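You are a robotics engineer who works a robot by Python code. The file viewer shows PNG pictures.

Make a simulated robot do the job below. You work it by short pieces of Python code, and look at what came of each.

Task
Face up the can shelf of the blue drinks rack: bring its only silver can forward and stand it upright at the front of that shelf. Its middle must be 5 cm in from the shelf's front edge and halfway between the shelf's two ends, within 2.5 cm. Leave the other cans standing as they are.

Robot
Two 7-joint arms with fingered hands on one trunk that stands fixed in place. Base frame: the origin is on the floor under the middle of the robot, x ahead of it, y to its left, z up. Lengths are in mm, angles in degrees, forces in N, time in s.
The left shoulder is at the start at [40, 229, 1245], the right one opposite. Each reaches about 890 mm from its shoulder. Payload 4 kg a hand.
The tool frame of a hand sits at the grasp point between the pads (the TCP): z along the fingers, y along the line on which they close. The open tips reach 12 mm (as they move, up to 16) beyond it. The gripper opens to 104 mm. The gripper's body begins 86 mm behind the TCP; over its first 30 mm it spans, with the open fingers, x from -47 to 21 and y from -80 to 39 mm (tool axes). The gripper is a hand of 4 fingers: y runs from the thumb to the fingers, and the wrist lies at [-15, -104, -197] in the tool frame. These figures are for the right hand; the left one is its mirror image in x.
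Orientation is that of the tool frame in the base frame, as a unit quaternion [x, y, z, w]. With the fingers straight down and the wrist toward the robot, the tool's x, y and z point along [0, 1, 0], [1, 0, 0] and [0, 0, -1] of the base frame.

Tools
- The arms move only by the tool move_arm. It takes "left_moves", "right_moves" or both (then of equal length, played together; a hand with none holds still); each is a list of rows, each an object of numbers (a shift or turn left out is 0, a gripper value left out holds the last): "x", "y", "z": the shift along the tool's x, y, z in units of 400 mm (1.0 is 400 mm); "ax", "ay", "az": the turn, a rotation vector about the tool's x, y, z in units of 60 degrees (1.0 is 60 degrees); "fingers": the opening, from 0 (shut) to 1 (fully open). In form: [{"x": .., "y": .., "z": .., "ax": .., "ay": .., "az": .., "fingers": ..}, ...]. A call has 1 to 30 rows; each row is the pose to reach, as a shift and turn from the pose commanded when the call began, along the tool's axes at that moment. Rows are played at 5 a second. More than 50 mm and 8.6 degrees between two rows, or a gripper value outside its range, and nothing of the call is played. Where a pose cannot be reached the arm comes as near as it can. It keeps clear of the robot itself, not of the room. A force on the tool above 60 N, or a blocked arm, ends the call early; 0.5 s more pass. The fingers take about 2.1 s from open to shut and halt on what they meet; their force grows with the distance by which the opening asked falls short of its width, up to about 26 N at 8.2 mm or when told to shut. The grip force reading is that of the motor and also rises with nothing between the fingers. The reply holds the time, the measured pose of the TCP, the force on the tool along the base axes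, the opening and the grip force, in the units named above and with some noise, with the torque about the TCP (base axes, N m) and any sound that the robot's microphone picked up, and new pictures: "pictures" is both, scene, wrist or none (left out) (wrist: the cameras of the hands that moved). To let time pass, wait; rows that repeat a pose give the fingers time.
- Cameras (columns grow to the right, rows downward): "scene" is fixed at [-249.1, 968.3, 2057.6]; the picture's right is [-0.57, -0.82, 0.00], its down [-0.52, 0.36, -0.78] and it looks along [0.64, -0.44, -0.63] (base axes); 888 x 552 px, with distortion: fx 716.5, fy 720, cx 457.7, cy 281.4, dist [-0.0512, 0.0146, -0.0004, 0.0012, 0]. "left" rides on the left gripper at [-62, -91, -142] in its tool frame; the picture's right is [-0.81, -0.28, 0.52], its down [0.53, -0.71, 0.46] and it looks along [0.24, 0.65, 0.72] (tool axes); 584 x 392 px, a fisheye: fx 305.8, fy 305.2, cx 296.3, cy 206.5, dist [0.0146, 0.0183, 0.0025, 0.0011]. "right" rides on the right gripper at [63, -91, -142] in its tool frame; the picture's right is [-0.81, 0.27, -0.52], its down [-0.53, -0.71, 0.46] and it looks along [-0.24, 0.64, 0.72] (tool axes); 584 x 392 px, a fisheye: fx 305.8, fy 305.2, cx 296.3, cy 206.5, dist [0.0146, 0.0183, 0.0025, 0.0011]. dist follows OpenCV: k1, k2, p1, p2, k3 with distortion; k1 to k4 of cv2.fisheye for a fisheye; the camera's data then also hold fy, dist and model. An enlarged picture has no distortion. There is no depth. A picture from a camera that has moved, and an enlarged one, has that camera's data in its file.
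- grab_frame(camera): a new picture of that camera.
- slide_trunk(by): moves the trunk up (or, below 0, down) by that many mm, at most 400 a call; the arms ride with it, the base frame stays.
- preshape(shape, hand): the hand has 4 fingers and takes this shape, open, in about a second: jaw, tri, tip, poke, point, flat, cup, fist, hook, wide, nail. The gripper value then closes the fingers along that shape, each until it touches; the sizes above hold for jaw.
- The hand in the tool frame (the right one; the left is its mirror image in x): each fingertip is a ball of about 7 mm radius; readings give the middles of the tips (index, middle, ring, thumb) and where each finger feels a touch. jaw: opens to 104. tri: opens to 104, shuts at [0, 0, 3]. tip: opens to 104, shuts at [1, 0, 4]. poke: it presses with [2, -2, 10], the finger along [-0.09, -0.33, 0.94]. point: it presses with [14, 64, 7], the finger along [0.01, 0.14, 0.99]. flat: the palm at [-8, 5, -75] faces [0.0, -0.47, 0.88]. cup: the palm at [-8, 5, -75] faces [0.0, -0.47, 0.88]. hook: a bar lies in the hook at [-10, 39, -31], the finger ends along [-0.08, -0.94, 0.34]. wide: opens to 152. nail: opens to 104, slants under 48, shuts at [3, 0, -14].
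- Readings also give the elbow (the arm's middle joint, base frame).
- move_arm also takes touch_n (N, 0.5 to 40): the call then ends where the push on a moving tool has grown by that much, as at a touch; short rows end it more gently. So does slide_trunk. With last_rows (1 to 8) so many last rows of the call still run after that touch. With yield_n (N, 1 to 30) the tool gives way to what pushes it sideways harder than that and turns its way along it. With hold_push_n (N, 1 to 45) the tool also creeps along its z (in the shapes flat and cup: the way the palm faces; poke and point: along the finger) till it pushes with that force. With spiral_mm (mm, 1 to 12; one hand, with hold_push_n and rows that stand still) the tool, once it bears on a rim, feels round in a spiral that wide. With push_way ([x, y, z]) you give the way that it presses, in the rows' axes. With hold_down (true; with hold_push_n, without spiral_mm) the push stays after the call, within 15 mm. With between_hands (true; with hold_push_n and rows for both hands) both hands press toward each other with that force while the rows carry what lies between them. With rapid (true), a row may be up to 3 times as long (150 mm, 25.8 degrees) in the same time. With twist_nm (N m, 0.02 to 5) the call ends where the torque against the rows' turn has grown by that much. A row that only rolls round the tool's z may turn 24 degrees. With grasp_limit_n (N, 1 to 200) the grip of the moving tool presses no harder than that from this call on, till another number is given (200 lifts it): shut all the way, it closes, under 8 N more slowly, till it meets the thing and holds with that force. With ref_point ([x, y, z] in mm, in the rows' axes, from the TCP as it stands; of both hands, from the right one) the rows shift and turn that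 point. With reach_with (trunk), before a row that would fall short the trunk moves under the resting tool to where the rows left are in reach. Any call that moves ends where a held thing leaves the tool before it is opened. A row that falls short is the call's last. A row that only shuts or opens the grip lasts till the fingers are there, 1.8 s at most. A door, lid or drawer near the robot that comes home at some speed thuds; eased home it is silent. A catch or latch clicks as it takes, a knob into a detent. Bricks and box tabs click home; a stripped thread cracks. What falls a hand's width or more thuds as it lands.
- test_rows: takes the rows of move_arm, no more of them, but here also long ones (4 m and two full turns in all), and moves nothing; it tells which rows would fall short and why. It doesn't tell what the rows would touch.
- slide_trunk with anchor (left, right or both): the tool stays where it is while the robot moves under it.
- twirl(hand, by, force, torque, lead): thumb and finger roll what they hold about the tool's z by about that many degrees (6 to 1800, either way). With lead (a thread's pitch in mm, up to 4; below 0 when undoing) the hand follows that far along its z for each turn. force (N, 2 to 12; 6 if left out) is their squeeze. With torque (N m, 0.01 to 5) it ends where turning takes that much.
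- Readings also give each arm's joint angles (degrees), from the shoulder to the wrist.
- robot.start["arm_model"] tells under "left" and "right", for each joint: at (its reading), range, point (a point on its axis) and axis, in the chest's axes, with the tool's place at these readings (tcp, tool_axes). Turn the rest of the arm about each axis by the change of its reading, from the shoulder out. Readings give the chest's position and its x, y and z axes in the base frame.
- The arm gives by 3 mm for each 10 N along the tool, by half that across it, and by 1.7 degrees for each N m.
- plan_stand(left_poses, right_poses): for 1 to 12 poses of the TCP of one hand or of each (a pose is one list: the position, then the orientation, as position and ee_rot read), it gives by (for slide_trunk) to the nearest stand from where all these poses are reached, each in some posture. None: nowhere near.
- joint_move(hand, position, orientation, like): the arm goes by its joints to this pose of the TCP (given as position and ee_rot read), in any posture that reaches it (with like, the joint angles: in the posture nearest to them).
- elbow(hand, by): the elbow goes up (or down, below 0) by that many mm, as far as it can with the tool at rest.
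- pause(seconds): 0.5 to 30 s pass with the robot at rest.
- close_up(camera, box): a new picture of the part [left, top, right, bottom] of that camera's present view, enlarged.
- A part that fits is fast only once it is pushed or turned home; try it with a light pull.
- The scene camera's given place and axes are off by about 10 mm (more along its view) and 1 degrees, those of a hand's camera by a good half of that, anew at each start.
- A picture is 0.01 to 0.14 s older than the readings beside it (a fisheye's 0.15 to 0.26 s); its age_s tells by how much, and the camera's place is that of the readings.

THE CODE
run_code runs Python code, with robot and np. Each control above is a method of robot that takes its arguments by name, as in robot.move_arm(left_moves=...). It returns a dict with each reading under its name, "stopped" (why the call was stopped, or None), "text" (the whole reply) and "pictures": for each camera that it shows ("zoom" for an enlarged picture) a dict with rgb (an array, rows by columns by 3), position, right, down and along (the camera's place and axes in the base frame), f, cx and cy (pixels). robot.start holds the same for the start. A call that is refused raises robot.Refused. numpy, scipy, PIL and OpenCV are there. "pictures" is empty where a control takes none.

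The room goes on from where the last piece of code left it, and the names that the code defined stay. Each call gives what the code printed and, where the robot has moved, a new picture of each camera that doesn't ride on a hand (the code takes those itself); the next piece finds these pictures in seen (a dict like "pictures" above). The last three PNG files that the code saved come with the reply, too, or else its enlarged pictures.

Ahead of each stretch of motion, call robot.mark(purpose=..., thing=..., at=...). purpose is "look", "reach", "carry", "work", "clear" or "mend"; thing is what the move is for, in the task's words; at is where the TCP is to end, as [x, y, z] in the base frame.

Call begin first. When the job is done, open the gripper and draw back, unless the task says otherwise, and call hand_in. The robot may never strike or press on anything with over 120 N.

Request:
begin()

```text
The code runs in /workdir/runs/start0.
time: 0.0
left_position: [326.7, 360.0, 1317.6]
left_ee_rot: [0.707, 0.707, 0.002, -0.001]
left_force: [0.3, -0.1, 0.3]
left_wrist_torque: [0.01, 0.01, 0.01]
left_opening: 103.7
left_grasp_force: 0.1
left_shape: jaw
left_fingertips: [[-6.3, 58.6, 3.0], [11.4, 59.5, 4.4], [28.2, 60.6, -0.2], [0.4, -59.0, 2.6]]
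left_joint angles: [32.5, 105.0, 19.5, 127.3, 110.2, -91.8, 40.7]
left_elbow: [6.6, 557.8, 1344.1]
right_position: [384.5, 6.0, 1252.1]
right_ee_rot: [0.707, 0.707, -0.002, 0.0]
right_force: [0.8, -0.2, 0.0]
right_wrist_torque: [0.0, -0.01, -0.02]
right_opening: 103.5
right_grasp_force: 0.0
right_shape: jaw
right_fingertips: [[6.4, 58.5, 2.9], [-11.0, 59.1, 4.3], [-28.0, 58.9, 0.2], [0.3, -58.5, 1.6]]
right_joint angles: [133.8, 20.9, -90.5, 121.8, -84.3, 88.5, -79.2]
right_elbow: [281.0, -321.8, 1474.9]
trunk travel left (down, up): [-450.0, 57.0]
chest position: [16.4, -0.8, 1244.8]
chest axes: [[0.9999, 0.0, -0.0133], [0.0, 1.0, 0.0], [0.0133, 0.0, 0.9999]]
at 0 s; pictures: scene
```

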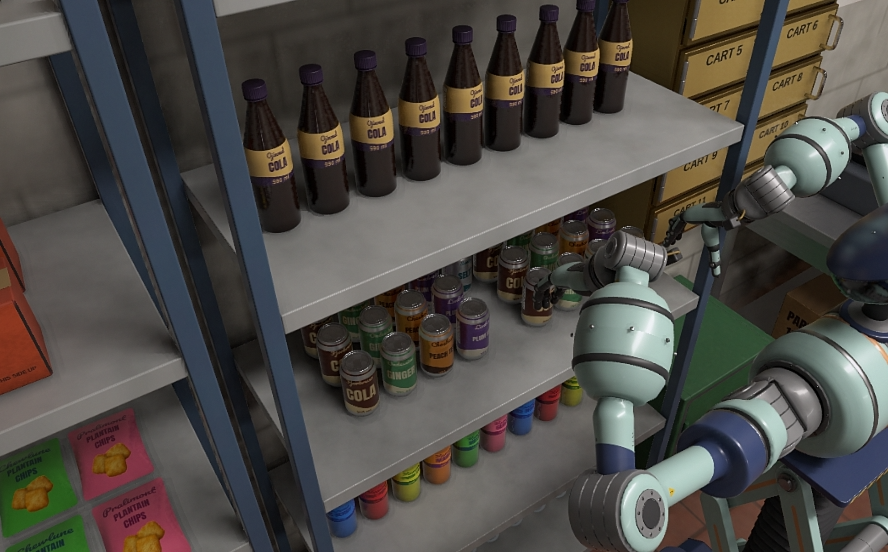

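```python
from PIL import Image
import cv2, json
print({k:(v if k not in('pictures','text') else '...') for k,v in robot.start.items()})
def save(p,name,scale=1):
    im=Image.fromarray(p['rgb'])
    if scale!=1: im=im.resize((int(im.width*scale),int(im.height*scale)),Image.LANCZOS)
    im.save(name)
r=robot.close_up(camera='scene',box=[400,190,620,350]); z1=r['pictures']['zoom']; save(z1,'z1.png')
print({k:v for k,v in z1.items() if k!='rgb'}, z1['rgb'].shape)
L0=robot.grab_frame(camera='left')['pictures']['left']; save(L0,'l0.png',2)
R0=robot.grab_frame(camera='right')['pictures']['right']; save(R0,'r0.png',2)
print({k:v for k,v in L0.items() if k!='rgb'})
print({k:v for k,v in R0.items() if k!='rgb'})
S0=robot.start['pictures']['scene']
print({k:v for k,v in S0.items() if k!='rgb'})
```

```text
{'stopped': None, 'text': '...', 'time': 0.0, 'left_position': [326.7, 360.0, 1317.6], 'left_ee_rot': [0.707, 0.707, 0.002, -0.001], 'left_force': [0.3, -0.1, 0.3], 'left_wrist_torque': [0.01, 0.01, 0.01], 'left_opening': 103.7, 'left_grasp_force': 0.1, 'left_shape': 'jaw', 'left_fingertips': [[-6.3, 58.6, 3.0], [11.4, 59.5, 4.4], [28.2, 60.6, -0.2], [0.4, -59.0, 2.6]], 'left_joint angles': [32.5, 105.0, 19.5, 127.3, 110.2, -91.8, 40.7], 'left_elbow': [6.6, 557.8, 1344.1], 'right_position': [384.5, 6.0, 1252.1], 'right_ee_rot': [0.707, 0.707, -0.002, 0.0], 'right_force': [0.8, -0.2, 0.0], 'right_wrist_torque': [0.0, -0.01, -0.02], 'right_opening': 103.5, 'right_grasp_force': 0.0, 'right_shape': 'jaw', 'right_fingertips': [[6.4, 58.5, 2.9], [-11.0, 59.1, 4.3], [-28.0, 58.9, 0.2], [0.3, -58.5, 1.6]], 'right_joint angles': [133.8, 20.9, -90.5, 121.8, -84.3, 88.5, -79.2], 'right_elbow': [281.0, -321.8, 1474.9], 'trunk travel left (down, up)': [-450.0, 57.0], 'chest position': [16.4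, -0.8, 1244.8], 'chest axes': [[0.9999, 0.0, -0.0133], [0.0, 1.0, 0.0], [0.0133, 0.0, 0.9999]], 'pictures': '...', 'arm_model': {'left': {'at': [32.52, 105.01, 19.45, 127.27, 110.18, -91.8, 40.67], 'range': [[-66.0, 170.0], [-23.0, 147.0], [-147.0, 147.0], [2.0, 144.0], [-164.0, 164.0], [-115.0, 115.0], [-172.0, 172.0]], 'point': [[23.5, 157.9, 0.7], [23.5, 228.9, 0.7], [8.8, 328.7, 23.1], [-6.9, 559.0, 99.2], [58.8, 514.8, 168.9], [181.7, 374.6, 275.0], [215.9, 374.7, 232.0]], 'axis': [[0.0, -1.0, 0.0], [0.836, 0.0, 0.5488], [0.1421, -0.9659, -0.2165], [0.7782, 0.2442, -0.5786], [-0.5729, 0.6536, -0.4946], [-0.51, -0.7566, -0.4091], [-0.6233, -0.0026, 0.782]], 'slides': [False, False, False, False, False, False, False], 'tcp': [291.4, 360.3, 80.6], 'tool_axes': [[0.0005, 1.0, 0.0038], [0.9996, -0.0006, 0.0272], [0.0272, 0.0037, -0.9996]]}, 'right': {'at': [133.84, 20.86, -90.51, 121.81, -84.31, 88.54, -79.19], 'range': [[-66.0, 170.0], [-23.0, 147.0], [-147.0, 147.0], [2.0, 144.0], [-164.0, 164.0], [-115.0, 115.0], [-172.0, 172.0]], 'point': [[23.5, -158.0, 0.7], [23.5, -228.9, 0.7], [92.2, -265.7, 68.5], [260.6, -323.2, 234.2], [268.8, -218.3, 241.0], [240.9, -7.7, 211.3], [275.2, -7.8, 168.2]], 'axis': [[0.0, -1.0, 0.0], [0.7022, 0.0, -0.712], [0.6653, -0.3561, 0.6561], [-0.6999, 0.0083, 0.7142], [-0.13, 0.9818, -0.1387], [-0.7682, -0.1882, -0.6119], [0.6233, -0.0019, -0.782]], 'slides': [False, False, False, False, False, False, False], 'tcp': [350.7, 6.9, 16.9], 'tool_axes': [[0.0007, 1.0, -0.0019], [0.9996, -0.0006, 0.0272], [0.0272, -0.002, -0.9996]]}}}
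{'position': array([-249.1,  968.3, 2057.6]), 'right': array([-0.5716, -0.8206,  0.    ]), 'down': array([-0.5178,  0.3607, -0.7757]), 'along': array([ 0.6365, -0.4434, -0.6311]), 'f': 2466.1, 'cx': 263.4, 'cy': 313.7, 'age_s': 0.082} (549, 888, 3)
{'position': array([ 234.8,  297. , 1457.9]), 'right': array([-0.276 , -0.8072, -0.5218]), 'down': array([-0.7119,  0.5364, -0.4534]), 'along': array([ 0.6458,  0.2464, -0.7227]), 'f': 305.8, 'cx': 296.3, 'cy': 206.5, 'fy': 305.2, 'dist': array([0.0146, 0.0183, 0.0025, 0.0011]), 'model': 'fisheye', 'age_s': 0.189}
{'position': array([ 292.9,   70.6, 1393.9]), 'right': array([ 0.2725, -0.8102,  0.5189]), 'down': array([-0.7128, -0.5323, -0.4567]), 'along': array([ 0.6462, -0.2454, -0.7226]), 'f': 305.8, 'cx': 296.3, 'cy': 206.5, 'fy': 305.2, 'dist': array([0.0146, 0.0183, 0.0025, 0.0011]), 'model': 'fisheye', 'age_s': 0.208}
{'position': array([-249.1,  968.3, 2057.6]), 'right': array([-0.5716, -0.8206,  0.    ]), 'down': array([-0.5178,  0.3607, -0.7757]), 'along': array([ 0.6365, -0.4434, -0.6311]), 'f': 716.5, 'cx': 457.7, 'cy': 281.4, 'fy': 720.0, 'dist': array([-0.0512,  0.0146, -0.0004,  0.0012,  0.    ]), 'model': 'radial', 'age_s': 0.082}
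at 0 s; pictures: z1.png, l0.png, r0.png
```

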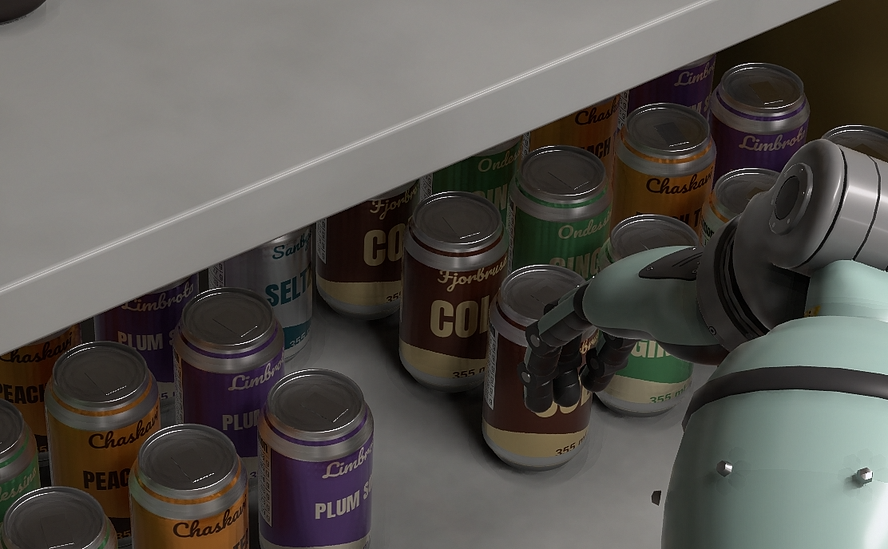

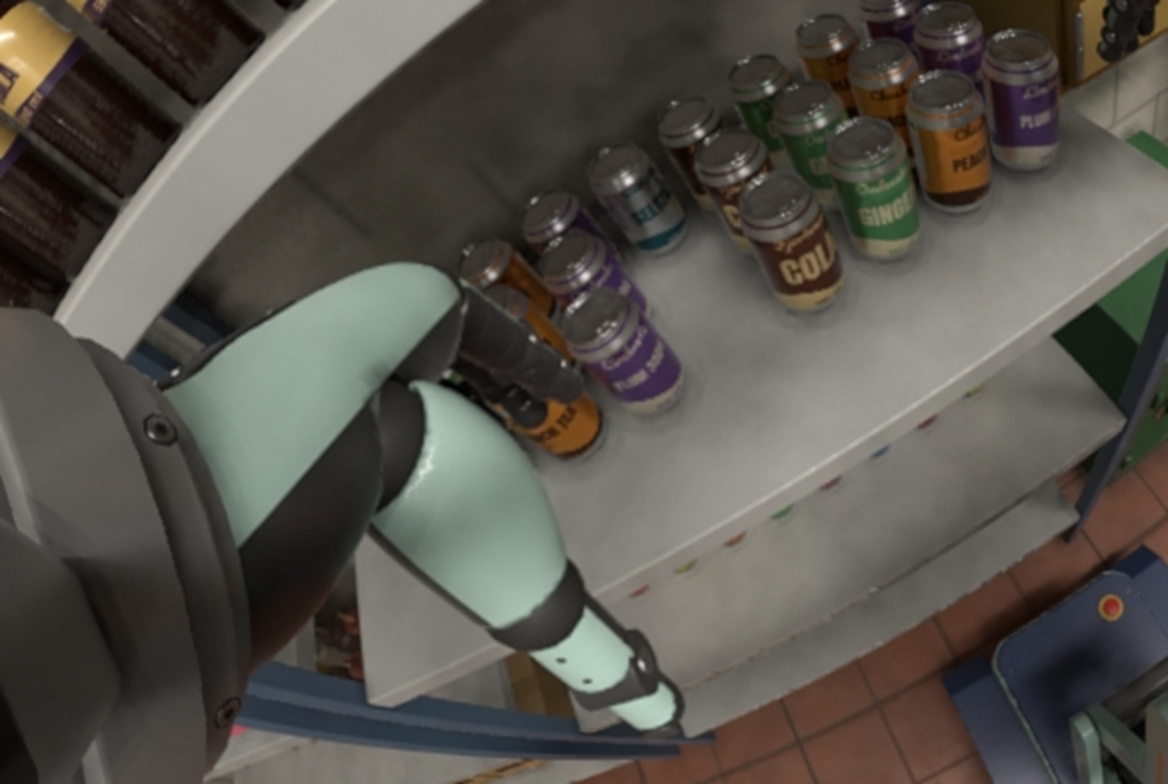

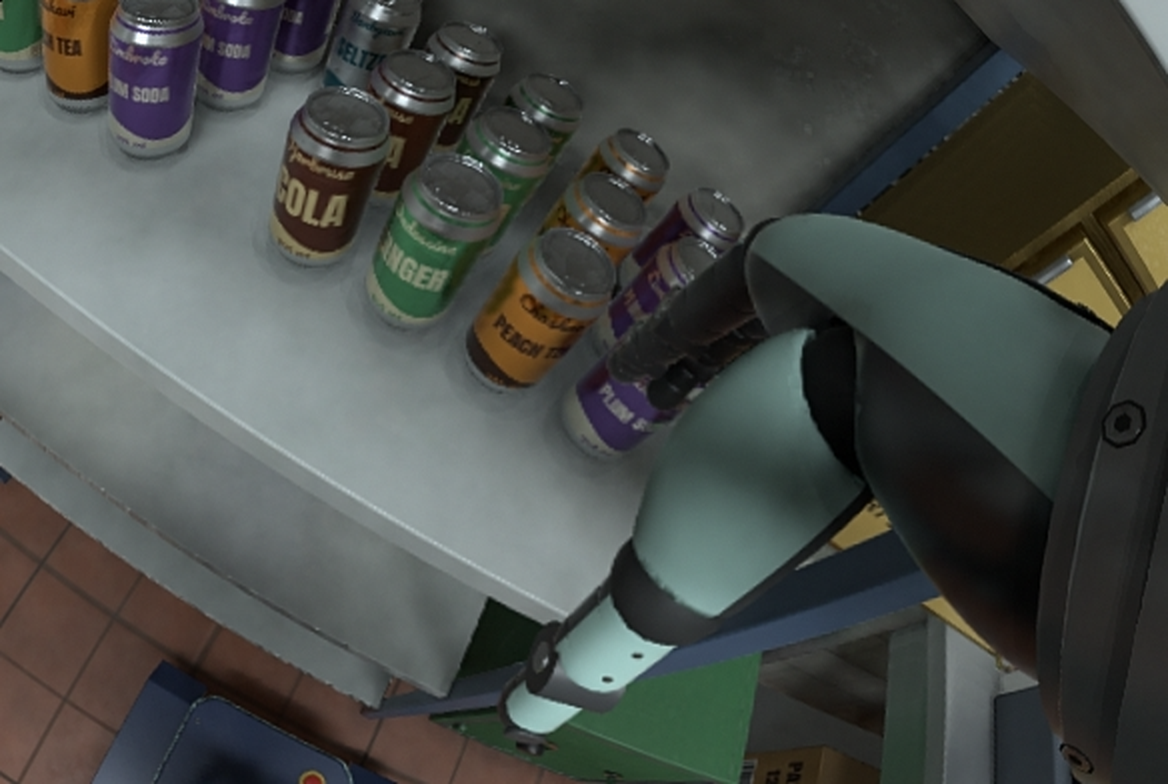

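```python
def ray(p,u,v):
    f=p['f']; fy=p.get('fy',f)
    m=p.get('model')
    if m=='fisheye':
        K=np.array([[f,0,p['cx']],[0,fy,p['cy']],[0,0,1]])
        xd=(u-p['cx'])/f; yd=(v-p['cy'])/fy
        td=np.hypot(xd,yd); k=p['dist']; t=td
        for _ in range(30):
            t=td/(1+k[0]*t**2+k[1]*t**4+k[2]*t**6+k[3]*t**8)
        d=np.array([np.sin(t)*xd/max(td,1e-9),np.sin(t)*yd/max(td,1e-9),np.cos(t)])
    elif m=='radial':
        K=np.array([[f,0,p['cx']],[0,fy,p['cy']],[0,0,1]])
        x,y=cv2.undistortPoints(np.array([[[u,v]]],float),K,np.array(p['dist']))[0,0]
        d=np.array([x,y,1.])
    else:
        d=np.array([(u-p['cx'])/f,(v-p['cy'])/fy,1.])
    w=d[0]*p['right']+d[1]*p['down']+d[2]*p['along']
    return np.array(p['position'],float),w/np.linalg.norm(w)
def proj(p,X):
    X=np.atleast_2d(np.array(X,float))-p['position']
    c=np.stack([X@p['right'],X@p['down'],X@p['along']],1)
    f=p['f']; fy=p.get('fy',f); m=p.get('model')
    if m=='fisheye':
        r=np.hypot(c[:,0],c[:,1]); t=np.arctan2(r,c[:,2]); k=p['dist']
        td=t*(1+k[0]*t**2+k[1]*t**4+k[2]*t**6+k[3]*t**8)
        x=c[:,0]/r*td; y=c[:,1]/r*td
    else:
        x=c[:,0]/c[:,2]; y=c[:,1]/c[:,2]
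        if m=='radial':
            k1,k2,p1,p2,k3=p['dist']; r2=x*x+y*y; s=1+k1*r2+k2*r2**2+k3*r2**3
            x,y=x*s+2*p1*x*y+p2*(r2+2*x*x), y*s+p1*(r2+2*y*y)+2*p2*x*y
    return np.stack([f*x+p['cx'],fy*y+p['cy']],1)
def tri(rays):
    A=np.zeros((3,3)); b=np.zeros(3)
    for o,d in rays:
        M=np.eye(3)-np.outer(d,d); A+=M; b+=M@o
    X=np.linalg.solve(A,b)
    return X,[round(float(np.linalg.norm(np.cross(X-o,d))),1) for o,d in rays]
def onz(r,z):
    o,d=r; return o+d*(z-o[2])/d[2]
np.set_printoptions(precision=1,suppress=True)
zl=robot.close_up(camera='left',box=[220,0,560,228])['pictures']['zoom']; save(zl,'zl.png')
zr=robot.close_up(camera='right',box=[20,0,380,240])['pictures']['zoom']; save(zr,'zr.png')
zs=robot.close_up(camera='scene',box=[280,190,720,520])['pictures']['zoom']; save(zs,'zs.png')
for z in (zl,zr,zs): print({k:v for k,v in z.items() if k!='rgb'}, z['rgb'].shape)
```

```text
{'position': array([ 234.8,  297. , 1457.9]), 'right': array([-0.3, -0.8, -0.5]), 'down': array([-0.7,  0.5, -0.5]), 'along': array([ 0.6,  0.2, -0.7]), 'f': 349.3, 'cx': 104.2, 'cy': 463.8, 'age_s': 0.189} (584, 584, 3)
{'position': array([ 292.9,   70.6, 1393.9]), 'right': array([ 0.3, -0.8,  0.5]), 'down': array([-0.7, -0.5, -0.5]), 'along': array([ 0.6, -0.2, -0.7]), 'f': 321.1, 'cx': 478.1, 'cy': 447.1, 'age_s': 0.208} (584, 584, 3)
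{'position': array([-249.1,  968.3, 2057.6]), 'right': array([-0.6, -0.8,  0. ]), 'down': array([-0.5,  0.4, -0.8]), 'along': array([ 0.6, -0.4, -0.6]), 'f': 1186.7, 'cx': 373.1, 'cy': 151.5, 'age_s': 0.082} (549, 888, 3)
at 0 s; pictures: zl.png, zr.png, zs.png
```

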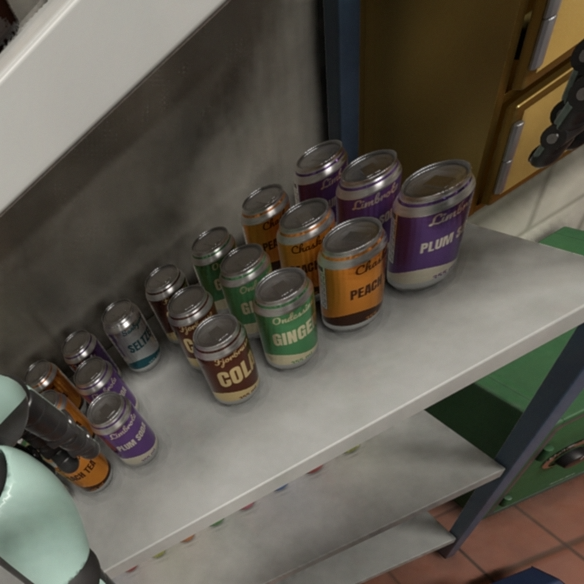

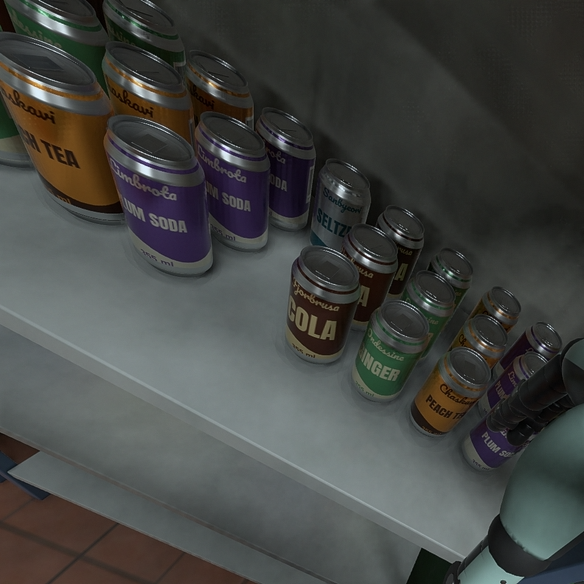

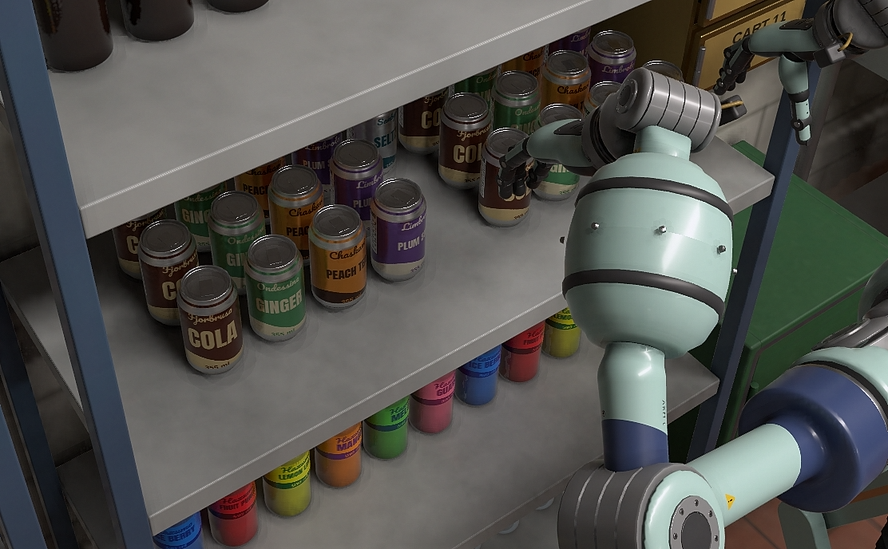

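```python
F={'silver':dict(l=(119,316),r=(346,174)),
'colaRf':dict(l=(218,334),r=(328,267),s=(506,142)),
'colaRm':dict(l=(189,302),r=(373,241),s=(465,107)),
'colaRb':dict(l=(163,279),r=(403,221)),
'gingRf':dict(l=(283,288),r=(406,319)),
'gingRm':dict(l=(244,261),r=(435,288),s=(516,85)),
'peachRf':dict(l=(352,236),r=(470,366)),
'peachRm':dict(l=(305,214),r=(485,329),s=(565,64)),
'plumLf':dict(l=(107,411),r=(153,140),s=(398,194)),
'plumLm':dict(l=(93,374),r=(233,133),s=(356,155)),
'plumLb':dict(l=(80,346),r=(285,127)),
'peachLf':dict(r=(47,64),s=(336,221)),
}
Z=dict(l=zl,r=zr,s=zs)
for k,v in F.items():
    print(k,*tri([ray(Z[c],*uv) for c,uv in v.items()]), '| hands only', tri([ray(Z[c],*uv) for c,uv in v.items() if c!='s'])[0] if 'l' in v and 'r' in v else '')
a=robot.close_up(camera='scene',box=[260,420,420,540])['pictures']['zoom']; save(a,'a.png')
b=robot.close_up(camera='scene',box=[620,240,780,360])['pictures']['zoom']; save(b,'b.png')
c=robot.close_up(camera='left',box=[130,270,290,392])['pictures']['zoom']; save(c,'c.png')
```

```text
silver [ 741.9  287.3 1168.5] [9.1, 9.1] | hands only [ 741.9  287.3 1168.5]
colaRf [ 570.8  205.8 1170.2] [7.7, 7.7, 2.0] | hands only [ 577.2  207.3 1165.3]
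colaRm [ 652.7  203.1 1172.1] [7.6, 8.5, 1.8] | hands only [ 659.7  204.1 1168.3]
colaRb [ 744.3  205.8 1168.4] [7.4, 7.4] | hands only [ 744.3  205.8 1168.4]
gingRf [ 582.5  122.6 1163.4] [9.4, 9.4] | hands only [ 582.5  122.6 1163.4]
gingRm [ 652.4  122.2 1172.4] [8.9, 9.4, 2.7] | hands only [ 663.9  121.7 1166. ]
peachRf [ 587.2   38.7 1161.1] [8.0, 8.0] | hands only [ 587.2   38.7 1161.1]
peachRm [ 644.1   46.9 1178. ] [7.3, 6.5, 2.3] | hands only [ 653.7   45.  1172. ]
plumLf [ 570.8  364.8 1170. ] [5.6, 7.9, 2.8] | hands only [ 576.3  367.7 1167.3]
plumLm [ 656.7  362.7 1168.7] [6.5, 8.7, 2.3] | hands only [ 658.9  363.2 1168.6]
plumLb [ 738.3  362.8 1169.5] [7.4, 7.4] | hands only [ 738.3  362.8 1169.5]
peachLf [ 576.2  445.2 1169.4] [4.4, 4.4] | hands only
at 0 s; pictures: a.png, b.png, c.png
```

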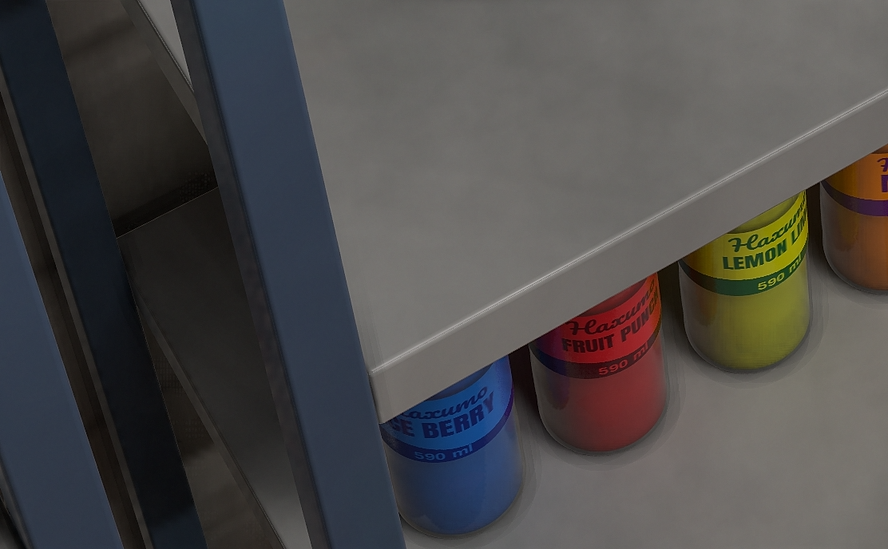

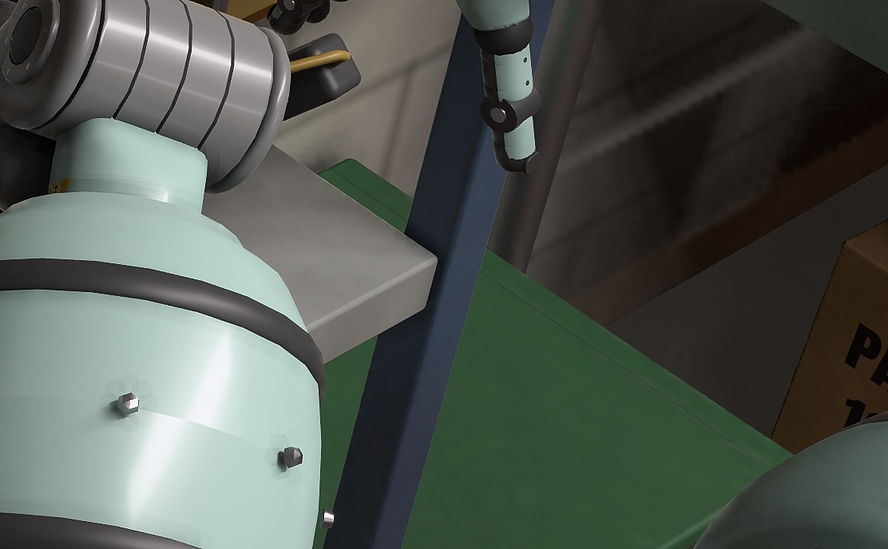

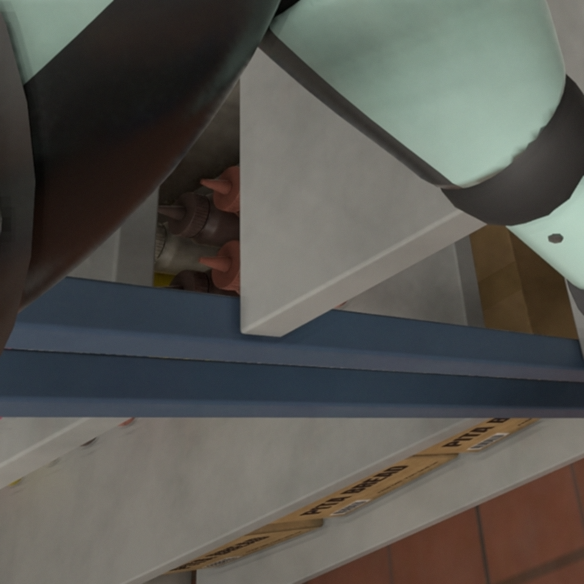

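```python
print('left corner', tri([ray(a,372,374),ray(c,242,332)]))
for z in (1040,1046,1052):
    print(z,'scene L',onz(ray(a,372,374),z),'scene R',onz(ray(b,437,259),z),'left L',onz(ray(c,242,332),z))
    print('   edge l',onz(ray(zl,584,287),z),onz(ray(zl,110,571),z),' edge r',onz(ray(zr,0,307),z),onz(ray(zr,460,559),z))
def onx(r,x):
    o,d=r; return o+d*(x-o[0])/d[0]
for x in (410,420,430):
    print(x,'upper shelf top', onx(ray(S0,283,317),x), onx(ray(S0,744,125),x),'under',onx(ray(S0,286,333),x), onx(ray(S0,741,140),x))
    print('   left cam', onx(ray(zl,0,82),x),onx(ray(zl,0,208),x),onx(ray(zl,225,0),x))
d=robot.close_up(camera='scene',box=[160,150,400,360])['pictures']['zoom']; save(d,'d.png')
e=robot.close_up(camera='scene',box=[640,90,888,290])['pictures']['zoom']; save(e,'e.png')
f_=robot.close_up(camera='left',box=[250,40,400,190])['pictures']['zoom']; save(f_,'f.png')
```

```text
left corner (array([ 433.5,  763. , 1050.3]), [5.7, 5.7])
1040 scene L [ 433.6  761.  1040. ] scene R [ 429.7 -152.3 1040. ] left L [ 445.1  779.1 1040. ]
   edge l [ 451.4  -94.6 1040. ] [ 437.7  487.9 1040. ]  edge r [ 443.5  396.4 1040. ] [ 441.5  -79.1 1040. ]
1046 scene L [ 429.6  762.2 1046. ] scene R [ 425.7 -145.7 1046. ] left L [ 442.1  772.1 1046. ]
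   edge l [ 448.3  -89.  1046. ] [ 434.8  485.1 1046. ]  edge r [ 440.9  390.9 1046. ] [ 438.9  -76.5 1046. ]
1052 scene L [ 425.5  763.4 1052. ] scene R [ 421.7 -139.1 1052. ] left L [ 439.   765.2 1052. ]
   edge l [ 445.1  -83.4 1052. ] [ 431.9  482.4 1052. ]  edge r [ 438.4  385.4 1052. ] [ 436.4  -74.  1052. ]
410 upper shelf top [ 410.   771.1 1469.7] [ 410.  -113.8 1472.7] under [ 410.   771.5 1443.1] [ 410.  -117.1 1441.9]
   left cam [ 410.   285.5 1449.6] [ 410.   310.2 1424.9] [ 410.   209.7 1422.6]
420 upper shelf top [ 420.   768.1 1460.8] [ 420.  -130.2 1463.8] under [ 420.   768.5 1433.8] [ 420.  -133.5 1432.6]
   left cam [ 420.   284.8 1449.1] [ 420.   311.  1423.1] [ 420.   204.7 1420.6]
430 upper shelf top [ 430.   765.1 1451.9] [ 430.  -146.6 1454.9] under [ 430.   765.5 1424.5] [ 430.  -150.  1423.3]
   left cam [ 430.   284.2 1448.6] [ 430.   311.7 1421.2] [ 430.   199.8 1418.6]
at 0 s; pictures: d.png, e.png, f.png
```

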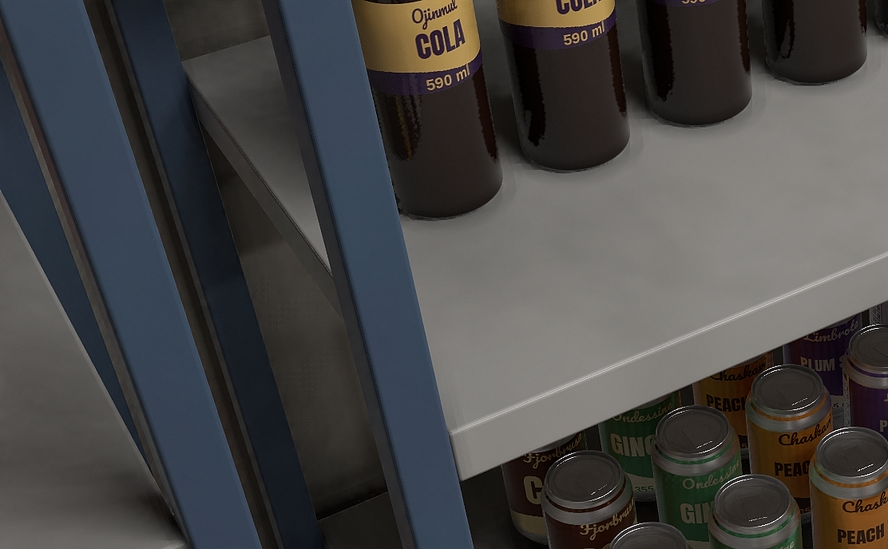

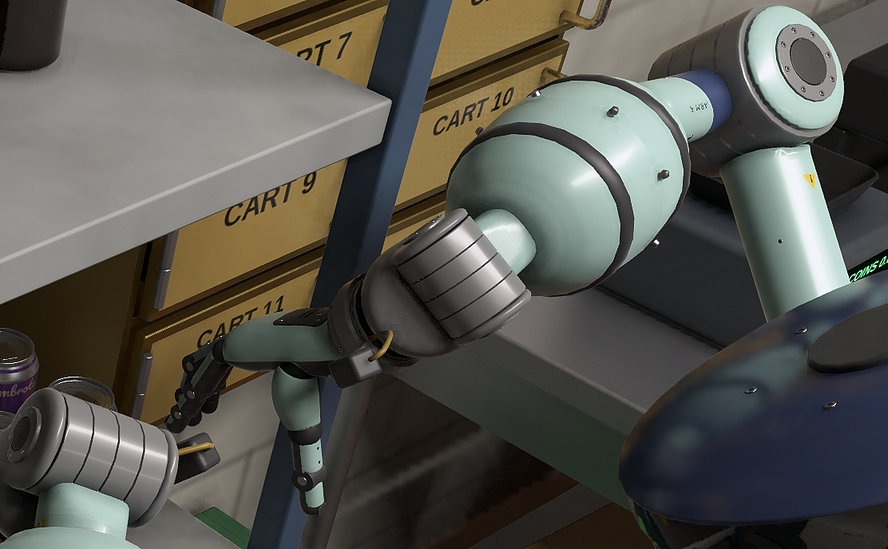

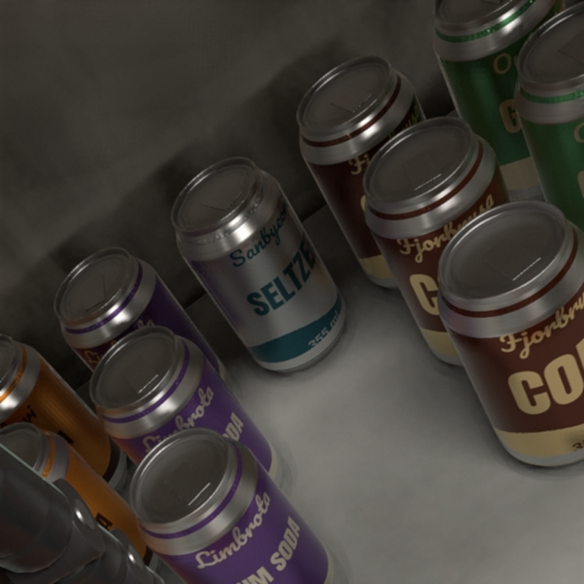

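```python
from scipy.spatial.transform import Rotation as Rot
from PIL import ImageDraw
st=robot.start
def tips(r,h):
    R=Rot.from_quat(r[h+'_ee_rot']); return np.array(r[h+'_position'])+R.apply(np.array(r[h+'_fingertips']))
TL=tips(st,'left'); TR=tips(st,'right')
def overlay(p,pts,name,rad=None,scale=1,col=(255,0,0)):
    im=Image.fromarray(p['rgb']).copy()
    if scale!=1: im=im.resize((int(im.width*scale),int(im.height*scale)),Image.LANCZOS)
    dr=ImageDraw.Draw(im)
    for X in pts:
        if (np.array(X)-p['position'])@p['along']<=0: continue
        u,v=(proj(p,X)[0]+0.5)*scale-0.5
        r=2 if rad is None else rad*p['f']*scale/((np.array(X)-p['position'])@p['along'])
        dr.ellipse([u-r,v-r,u+r,v+r],outline=col)
    if name: im.save(name)
    return im
g1=robot.close_up(camera='scene',box=[650,205,770,290])['pictures']['zoom']
overlay(g1,TR,'g1.png',7)
g2=robot.close_up(camera='left',box=[230,160,370,385])['pictures']['zoom']
overlay(g2,TL,'g2.png',7,1.5)
g3=robot.close_up(camera='right',box=[230,150,380,385])['pictures']['zoom']
overlay(g3,TR,'g3.png',7,1.5)
print(TL,TR)
```

```text
[[ 385.3  353.7 1314.7]
 [ 386.2  371.4 1313.3]
 [ 387.3  388.2 1318. ]
 [ 267.7  360.4 1314.9]] [[ 443.    12.4 1249. ]
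 [ 443.6   -5.  1247.7]
 [ 443.4  -22.  1251.8]
 [ 326.     6.3 1250.7]]
at 0 s; pictures: g1.png, g2.png, g3.png
```

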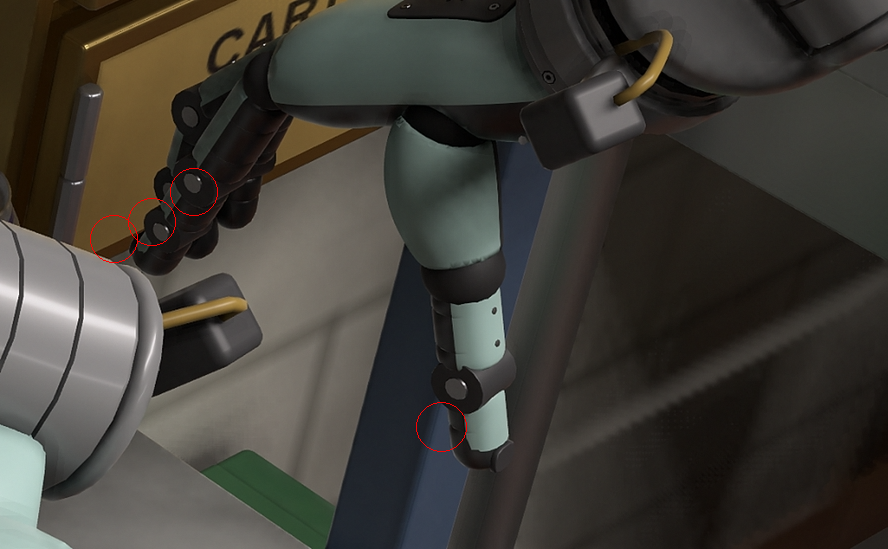

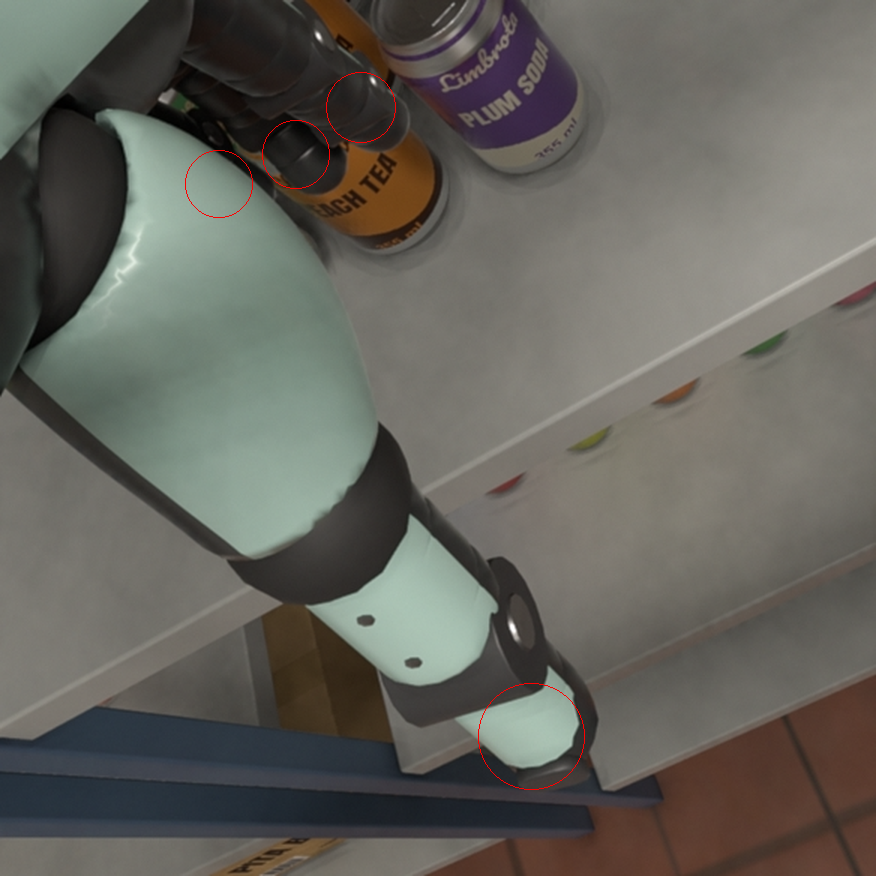

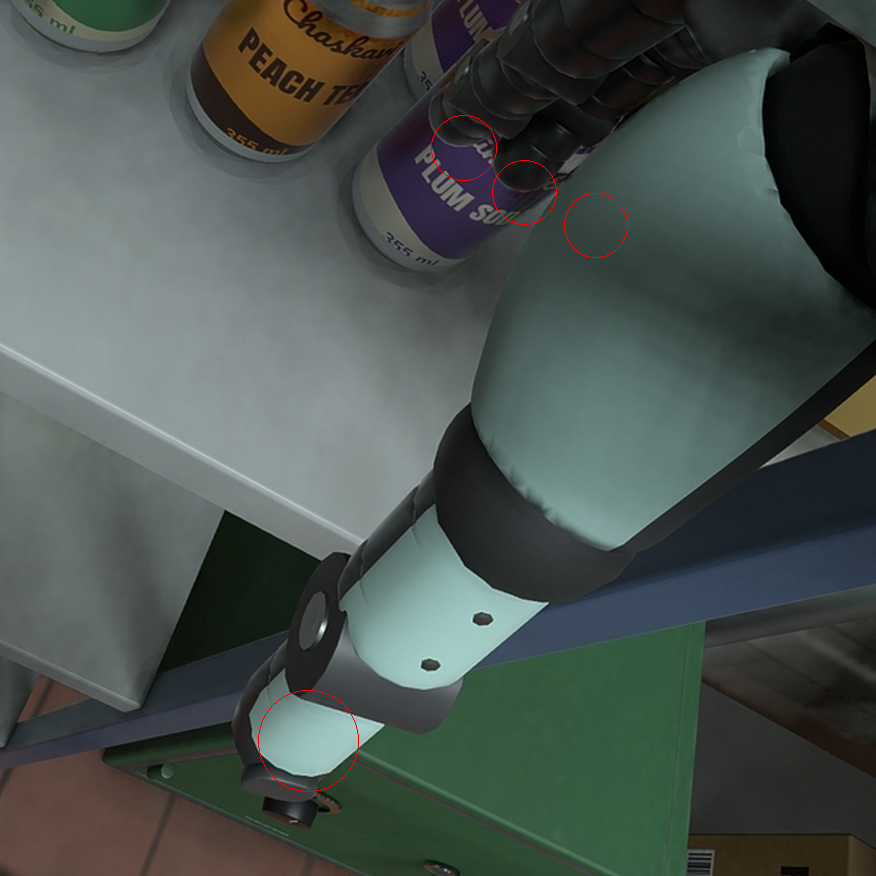

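```python
g4=robot.close_up(camera='scene',box=[500,230,650,330])['pictures']['zoom']
overlay(g4,TL,'g4.png',7)
g5=robot.close_up(camera='left',box=[470,0,584,110])['pictures']['zoom']
overlay(g5,TR,'g5.png',7,1.5)
g6=robot.close_up(camera='right',box=[30,0,260,150])['pictures']['zoom']
overlay(g6,TL,'g6.png',7,1.5)
```

```text
at 0 s; pictures: g4.png, g5.png, g6.png
```

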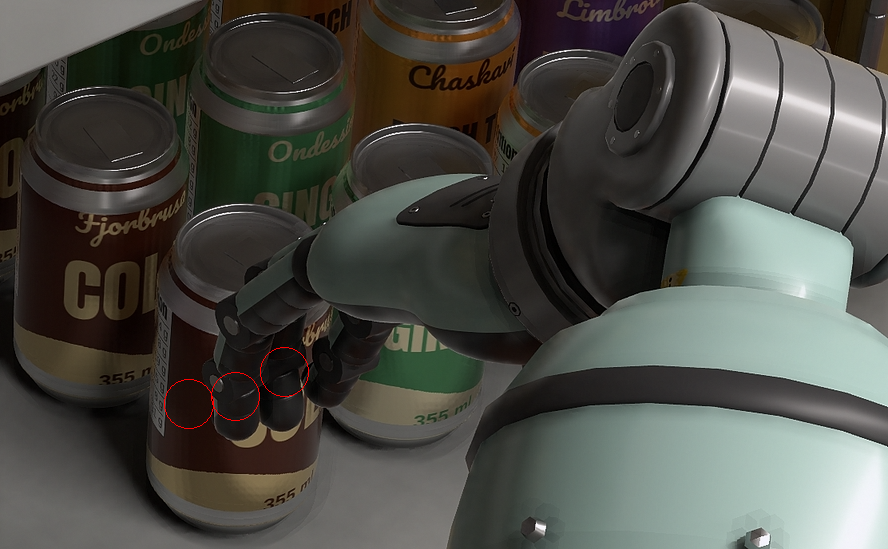

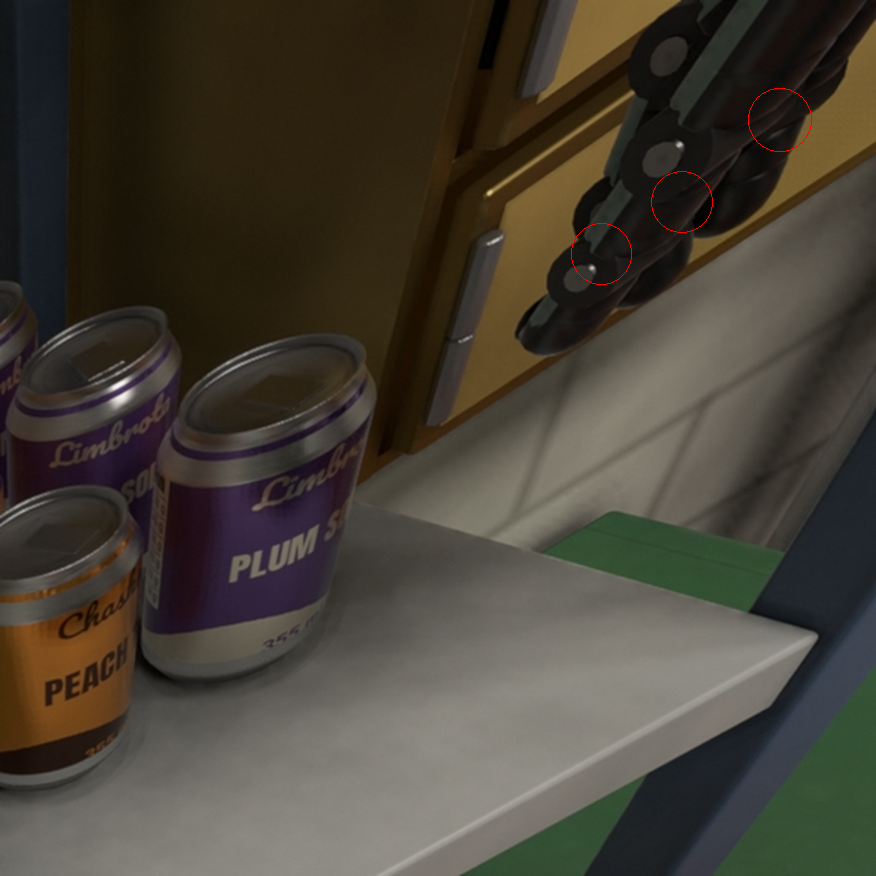

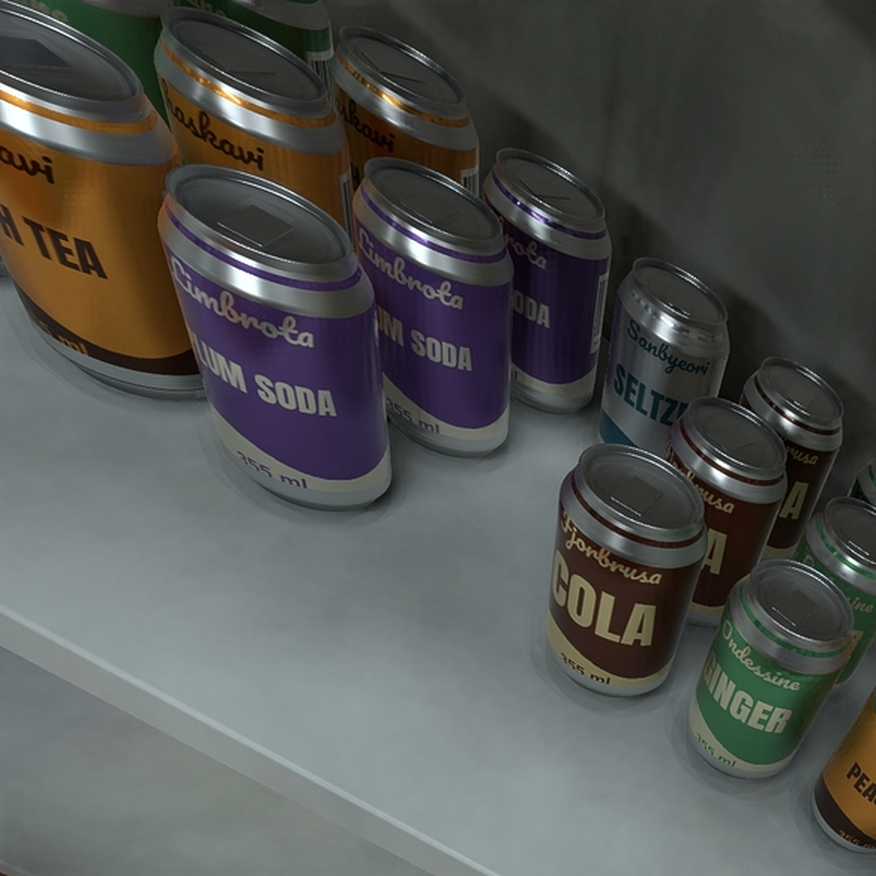

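```python
from scipy.optimize import least_squares
def s15(u,v): return ((u+.5)/1.5-.5,(v+.5)/1.5-.5)
OBS=[] # (cam, pic, uv, name, sigma_mm)
def add(cam,p,uv,name,s=1.0): OBS.append((cam,p,uv,name,s))
for k,v in F.items():
    for cc,uv in v.items(): add(cc,Z[cc],uv,'can:'+k,1.5)
for k,uv in dict(silver=(215,195),colaRb=(346,94),colaRm=(419,161),colaRf=(508,252),plumLb=(96,284),plumLm=(139,367),plumLf=(180,474)).items(): add('l',f_,uv,'can:'+k,0.8)
for k,uv in dict(silver=(680,293),colaRb=(800,390),colaRm=(733,436),colaRf=(641,493),gingRf=(801,602),plumLb=(551,186),plumLm=(432,205),plumLf=(259,218),peachLm=(246,59),peachLb=(403,70)).items(): add('r',g6,s15(*uv),'can:'+k,0.8)
for k,uv in dict(colaRm=(106,130),gingRm=(272,55),colaRf=(244,251),gingRf=(422,165)).items(): add('s',g4,uv,'can:'+k,0.8)
add('l',g5,s15(273,386),'can:plumRf',1); add('l',g5,s15(93,354),'can:plumRm',1)
add('s',z1,(762,87),'can:plumRm',1);add('s',z1,(667,128),'can:peachRm',0.8);add('s',z1,(312,402),'can:plumLf',0.8);add('s',z1,(228,318),'can:plumLm',0.8)
add('s',z1,(98,374),'can:peachLm',0.8);add('s',z1,(184,458),'can:peachLf',0.8)
add('s',zs,(273,251),'can:gingLf');add('s',zs,(207,284),'can:colaLf')
add('s',a,(371,374),'FL',1.5); add('l',c,(242,332),'FL'); add('s',b,(437,259),'FR'); add('l',g5,s15(817,635),'FR')
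add('s',d,(449,433),'UFL',1.5); add('s',d,(459,480),'UFLb',1.5); add('s',e,(391,100),'UFR'); add('s',e,(381,143),'UFRb')
for uv in [(584,287),(110,571)]: add('l',zl,uv,'edge',1.5)
add('l',g5,s15(385,875),'edge');add('l',g2,s15(875,241),'edge');add('l',g2,s15(425,493),'edge')
add('r',g6,s15(0,607),'edge');add('r',g6,s15(495,875),'edge');add('r',g3,s15(0,346),'edge');add('r',g3,s15(362,541),'edge')
add('s',a,(887,91),'edge');add('s',b,(310,331),'edge')
add('l',zl,(0,208),'uedgeb',1.5);add('l',zl,(225,0),'uedgeb',1.5);add('l',zl,(0,82),'uedge',2)
add('l',g5,s15(358,503),'endR'); add('s',b,(275,146),'endR'); add('l',c,(240,85),'endL')
KN={'R0':TR[0],'R1':TR[1],'R2':TR[2],'R3':TR[3],'L0':TL[0],'L1':TL[1],'L2':TL[2],'L3':TL[3]}
for n,uv in dict(R0=(155,252),R1=(199,237),R2=(238,207),R3=(480,447)).items(): add('s',g1,uv,n,1.5)
for n,uv in dict(L2=(238,417),L1=(283,410),L0=(328,382)).items(): add('s',g4,uv,n,1.5)
for n,uv in dict(L0=(372,116),L1=(303,160),L3=(540,737)).items(): add('l',g2,s15(*uv),n,1.5)
for n,uv in dict(R0=(465,113),R1=(528,158),R3=(297,745)).items(): add('r',g3,s15(*uv),n,1.5)
for n,uv in dict(R0=(560,320),R1=(650,270),R2=(735,195)).items(): add('l',g5,s15(*uv),n,2)
def corr(p,q):
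    # q: dpos(3), drot(3 deg) in the camera's own axes
    A=np.stack([p['right'],p['down'],p['along']],1)
    A2=A@Rot.from_rotvec(np.radians(q[3:6])).as_matrix()
    o=dict(p); o['position']=p['position']+A@q[:3]; o['right'],o['down'],o['along']=A2.T
    return o
def solve(OBS,verbose=True):
    cans=sorted({o[3] for o in OBS if o[3].startswith('can:')})
    free=sorted({o[3] for o in OBS if o[3].startswith('pt:')})
    x0=np.r_[np.zeros(18),[1170,1048,435,0,763,-140,1450,28]]
    for n in cans:
        o=[o for o in OBS if o[3]==n][0]; x0=np.r_[x0,onz(ray(o[1],*o[2]),1170)[:2]]
    for n in free:
        x0=np.r_[x0,tri([ray(o[1],*o[2]) for o in OBS if o[3]==n])[0]]
    def unpack(x):
        Q=dict(s=x[0:6],l=x[6:12],r=x[12:18]); zt,zs_,xf,yaw,yl,yr,zu,th=x[18:26]
        ey=np.array([-np.sin(np.radians(yaw)),np.cos(np.radians(yaw)),0]); ex=np.array([ey[1],-ey[0],0])
        O=np.array([xf,300,0]); ez=np.array([0,0,1.])
        P=dict(KN)
        P['FL']=O+ey*(yl-300)+ez*zs_; P['FR']=O+ey*(yr-300)+ez*zs_
        P['UFL']=O+ey*(yl-300)+ez*zu; P['UFR']=O+ey*(yr-300)+ez*zu
        P['UFLb']=P['UFL']-ez*th; P['UFRb']=P['UFR']-ez*th
        for i,n in enumerate(cans): P[n]=np.r_[x[26+2*i:28+2*i],zt]
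        k=26+2*len(cans)
        for i,n in enumerate(free): P[n]=x[k+3*i:k+3*i+3]
        LN={'edge':(P['FL'],ey),'uedge':(P['UFL'],ey),'uedgeb':(P['UFLb'],ey),'endR':(P['FR'],ex),'endL':(P['FL'],ex)}
        return Q,P,LN
    def res(x,detail=False):
        Q,P,LN=unpack(x); out=[]; det=[]
        for cam,p,uv,n,s in OBS:
            o,dd=ray(corr(p,Q[cam]),*uv)
            if n in LN:
                A,t=LN[n]; nn=np.cross(dd,t); nn/=np.linalg.norm(nn); e_=[(A-o)@nn]
            else: e_=np.cross(P[n]-o,dd)
            out+=list(np.array(e_)/s); det.append((cam,n,round(float(np.linalg.norm(e_)),1)))
        out+=list(x[0:3]/10)+list(x[3:6]/0.8)+list(x[6:9]/4)+list(x[9:12]/0.5)+list(x[12:15]/4)+list(x[15:18]/0.5)
        out.append((x[18]-x[19]-122)/4)
        return det if detail else np.array(out)
    so=least_squares(res,x0,loss='soft_l1',f_scale=2)
    Q,P,LN=unpack(so.x)
    if verbose:
        sd=np.sqrt(np.diag(np.linalg.inv(so.jac.T@so.jac)))
        with np.printoptions(precision=2): print(Q); print('zt,zs,xf,yaw,yl,yr,zu,th',so.x[18:26],sd[18:26])
        for n in cans+free: print(n,P[n])
        print([d_ for d_ in res(so.x,True) if d_[2]>1.5])
    return Q,P,so.x
Q,P,X=solve(OBS)
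```

```text
{'s': array([-3.24, -7.61, -7.11, -0.15, -0.48,  0.08]), 'l': array([-3.66, -0.7 , -4.84,  0.45,  0.35, -0.66]), 'r': array([ 1.21,  5.11,  5.95, -0.32, -0.01,  0.41])}
zt,zs,xf,yaw,yl,yr,zu,th [1159.87 1040.81  442.86   -0.19  774.75 -141.87 1455.44   31.41] [1.71 2.69 1.64 0.16 2.45 2.99 1.55 1.18]
can:colaLf [ 587.8  618.  1159.9]
can:colaRb [ 767.9  201.  1159.9]
can:colaRf [ 589.5  201.8 1159.9]
can:colaRm [ 677.3  199.5 1159.9]
can:gingLf [ 590.9  534.4 1159.9]
can:gingRf [ 591.4  115.5 1159.9]
can:gingRm [ 678.3  115.  1159.9]
can:peachLb [ 769.3  450.6 1159.9]
can:peachLf [ 592.6  451.8 1159.9]
can:peachLm [ 679.9  453.3 1159.9]
can:peachRf [ 591.5   31.1 1159.9]
can:peachRm [ 675.7   30.9 1159.9]
can:plumLb [ 770.2  367.7 1159.9]
can:plumLf [ 590.   368.7 1159.9]
can:plumLm [ 678.3  365.7 1159.9]
can:plumRf [ 588.   -56.1 1159.9]
can:plumRm [ 676.9  -53.3 1159.9]
can:silver [ 768.7  285.7 1159.9]
[('l', 'can:silver', 7.3), ('l', 'can:colaRf', 4.3), ('s', 'can:colaRf', 3.1), ('l', 'can:colaRm', 2.9), ('l', 'can:colaRb', 2.9), ('l', 'can:gingRf', 4.5), ('r', 'can:gingRf', 1.7), ('l', 'can:gingRm', 2.7), ('s', 'can:gingRm', 2.2), ('l', 'can:peachRm', 2.4), ('r', 'can:peachRm', 4.3), ('s', 'can:peachRm', 2.6), ('l', 'can:plumLf', 4.8), ('s', 'can:plumLf', 1.6), ('l', 'can:plumLm', 5.4), ('s', 'can:plumLm', 1.7), ('l', 'can:plumLb', 8.5), ('r', 'can:plumLb', 3.0), ('l', 'can:colaRm', 1.6), ('s', 'FL', 1.6), ('l', 'edge', 15.4), ('l', 'edge', 3.1), ('s', 'edge', 1.6), ('s', 'R3', 3.0), ('s', 'L2', 2.0), ('s', 'L1', 1.7), ('l', 'L1', 1.7), ('r', 'R3', 2.9), ('l', 'R0', 2.5), ('l', 'R2', 1.6)]
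at 0 s; pictures: none, as the robot has not moved
```

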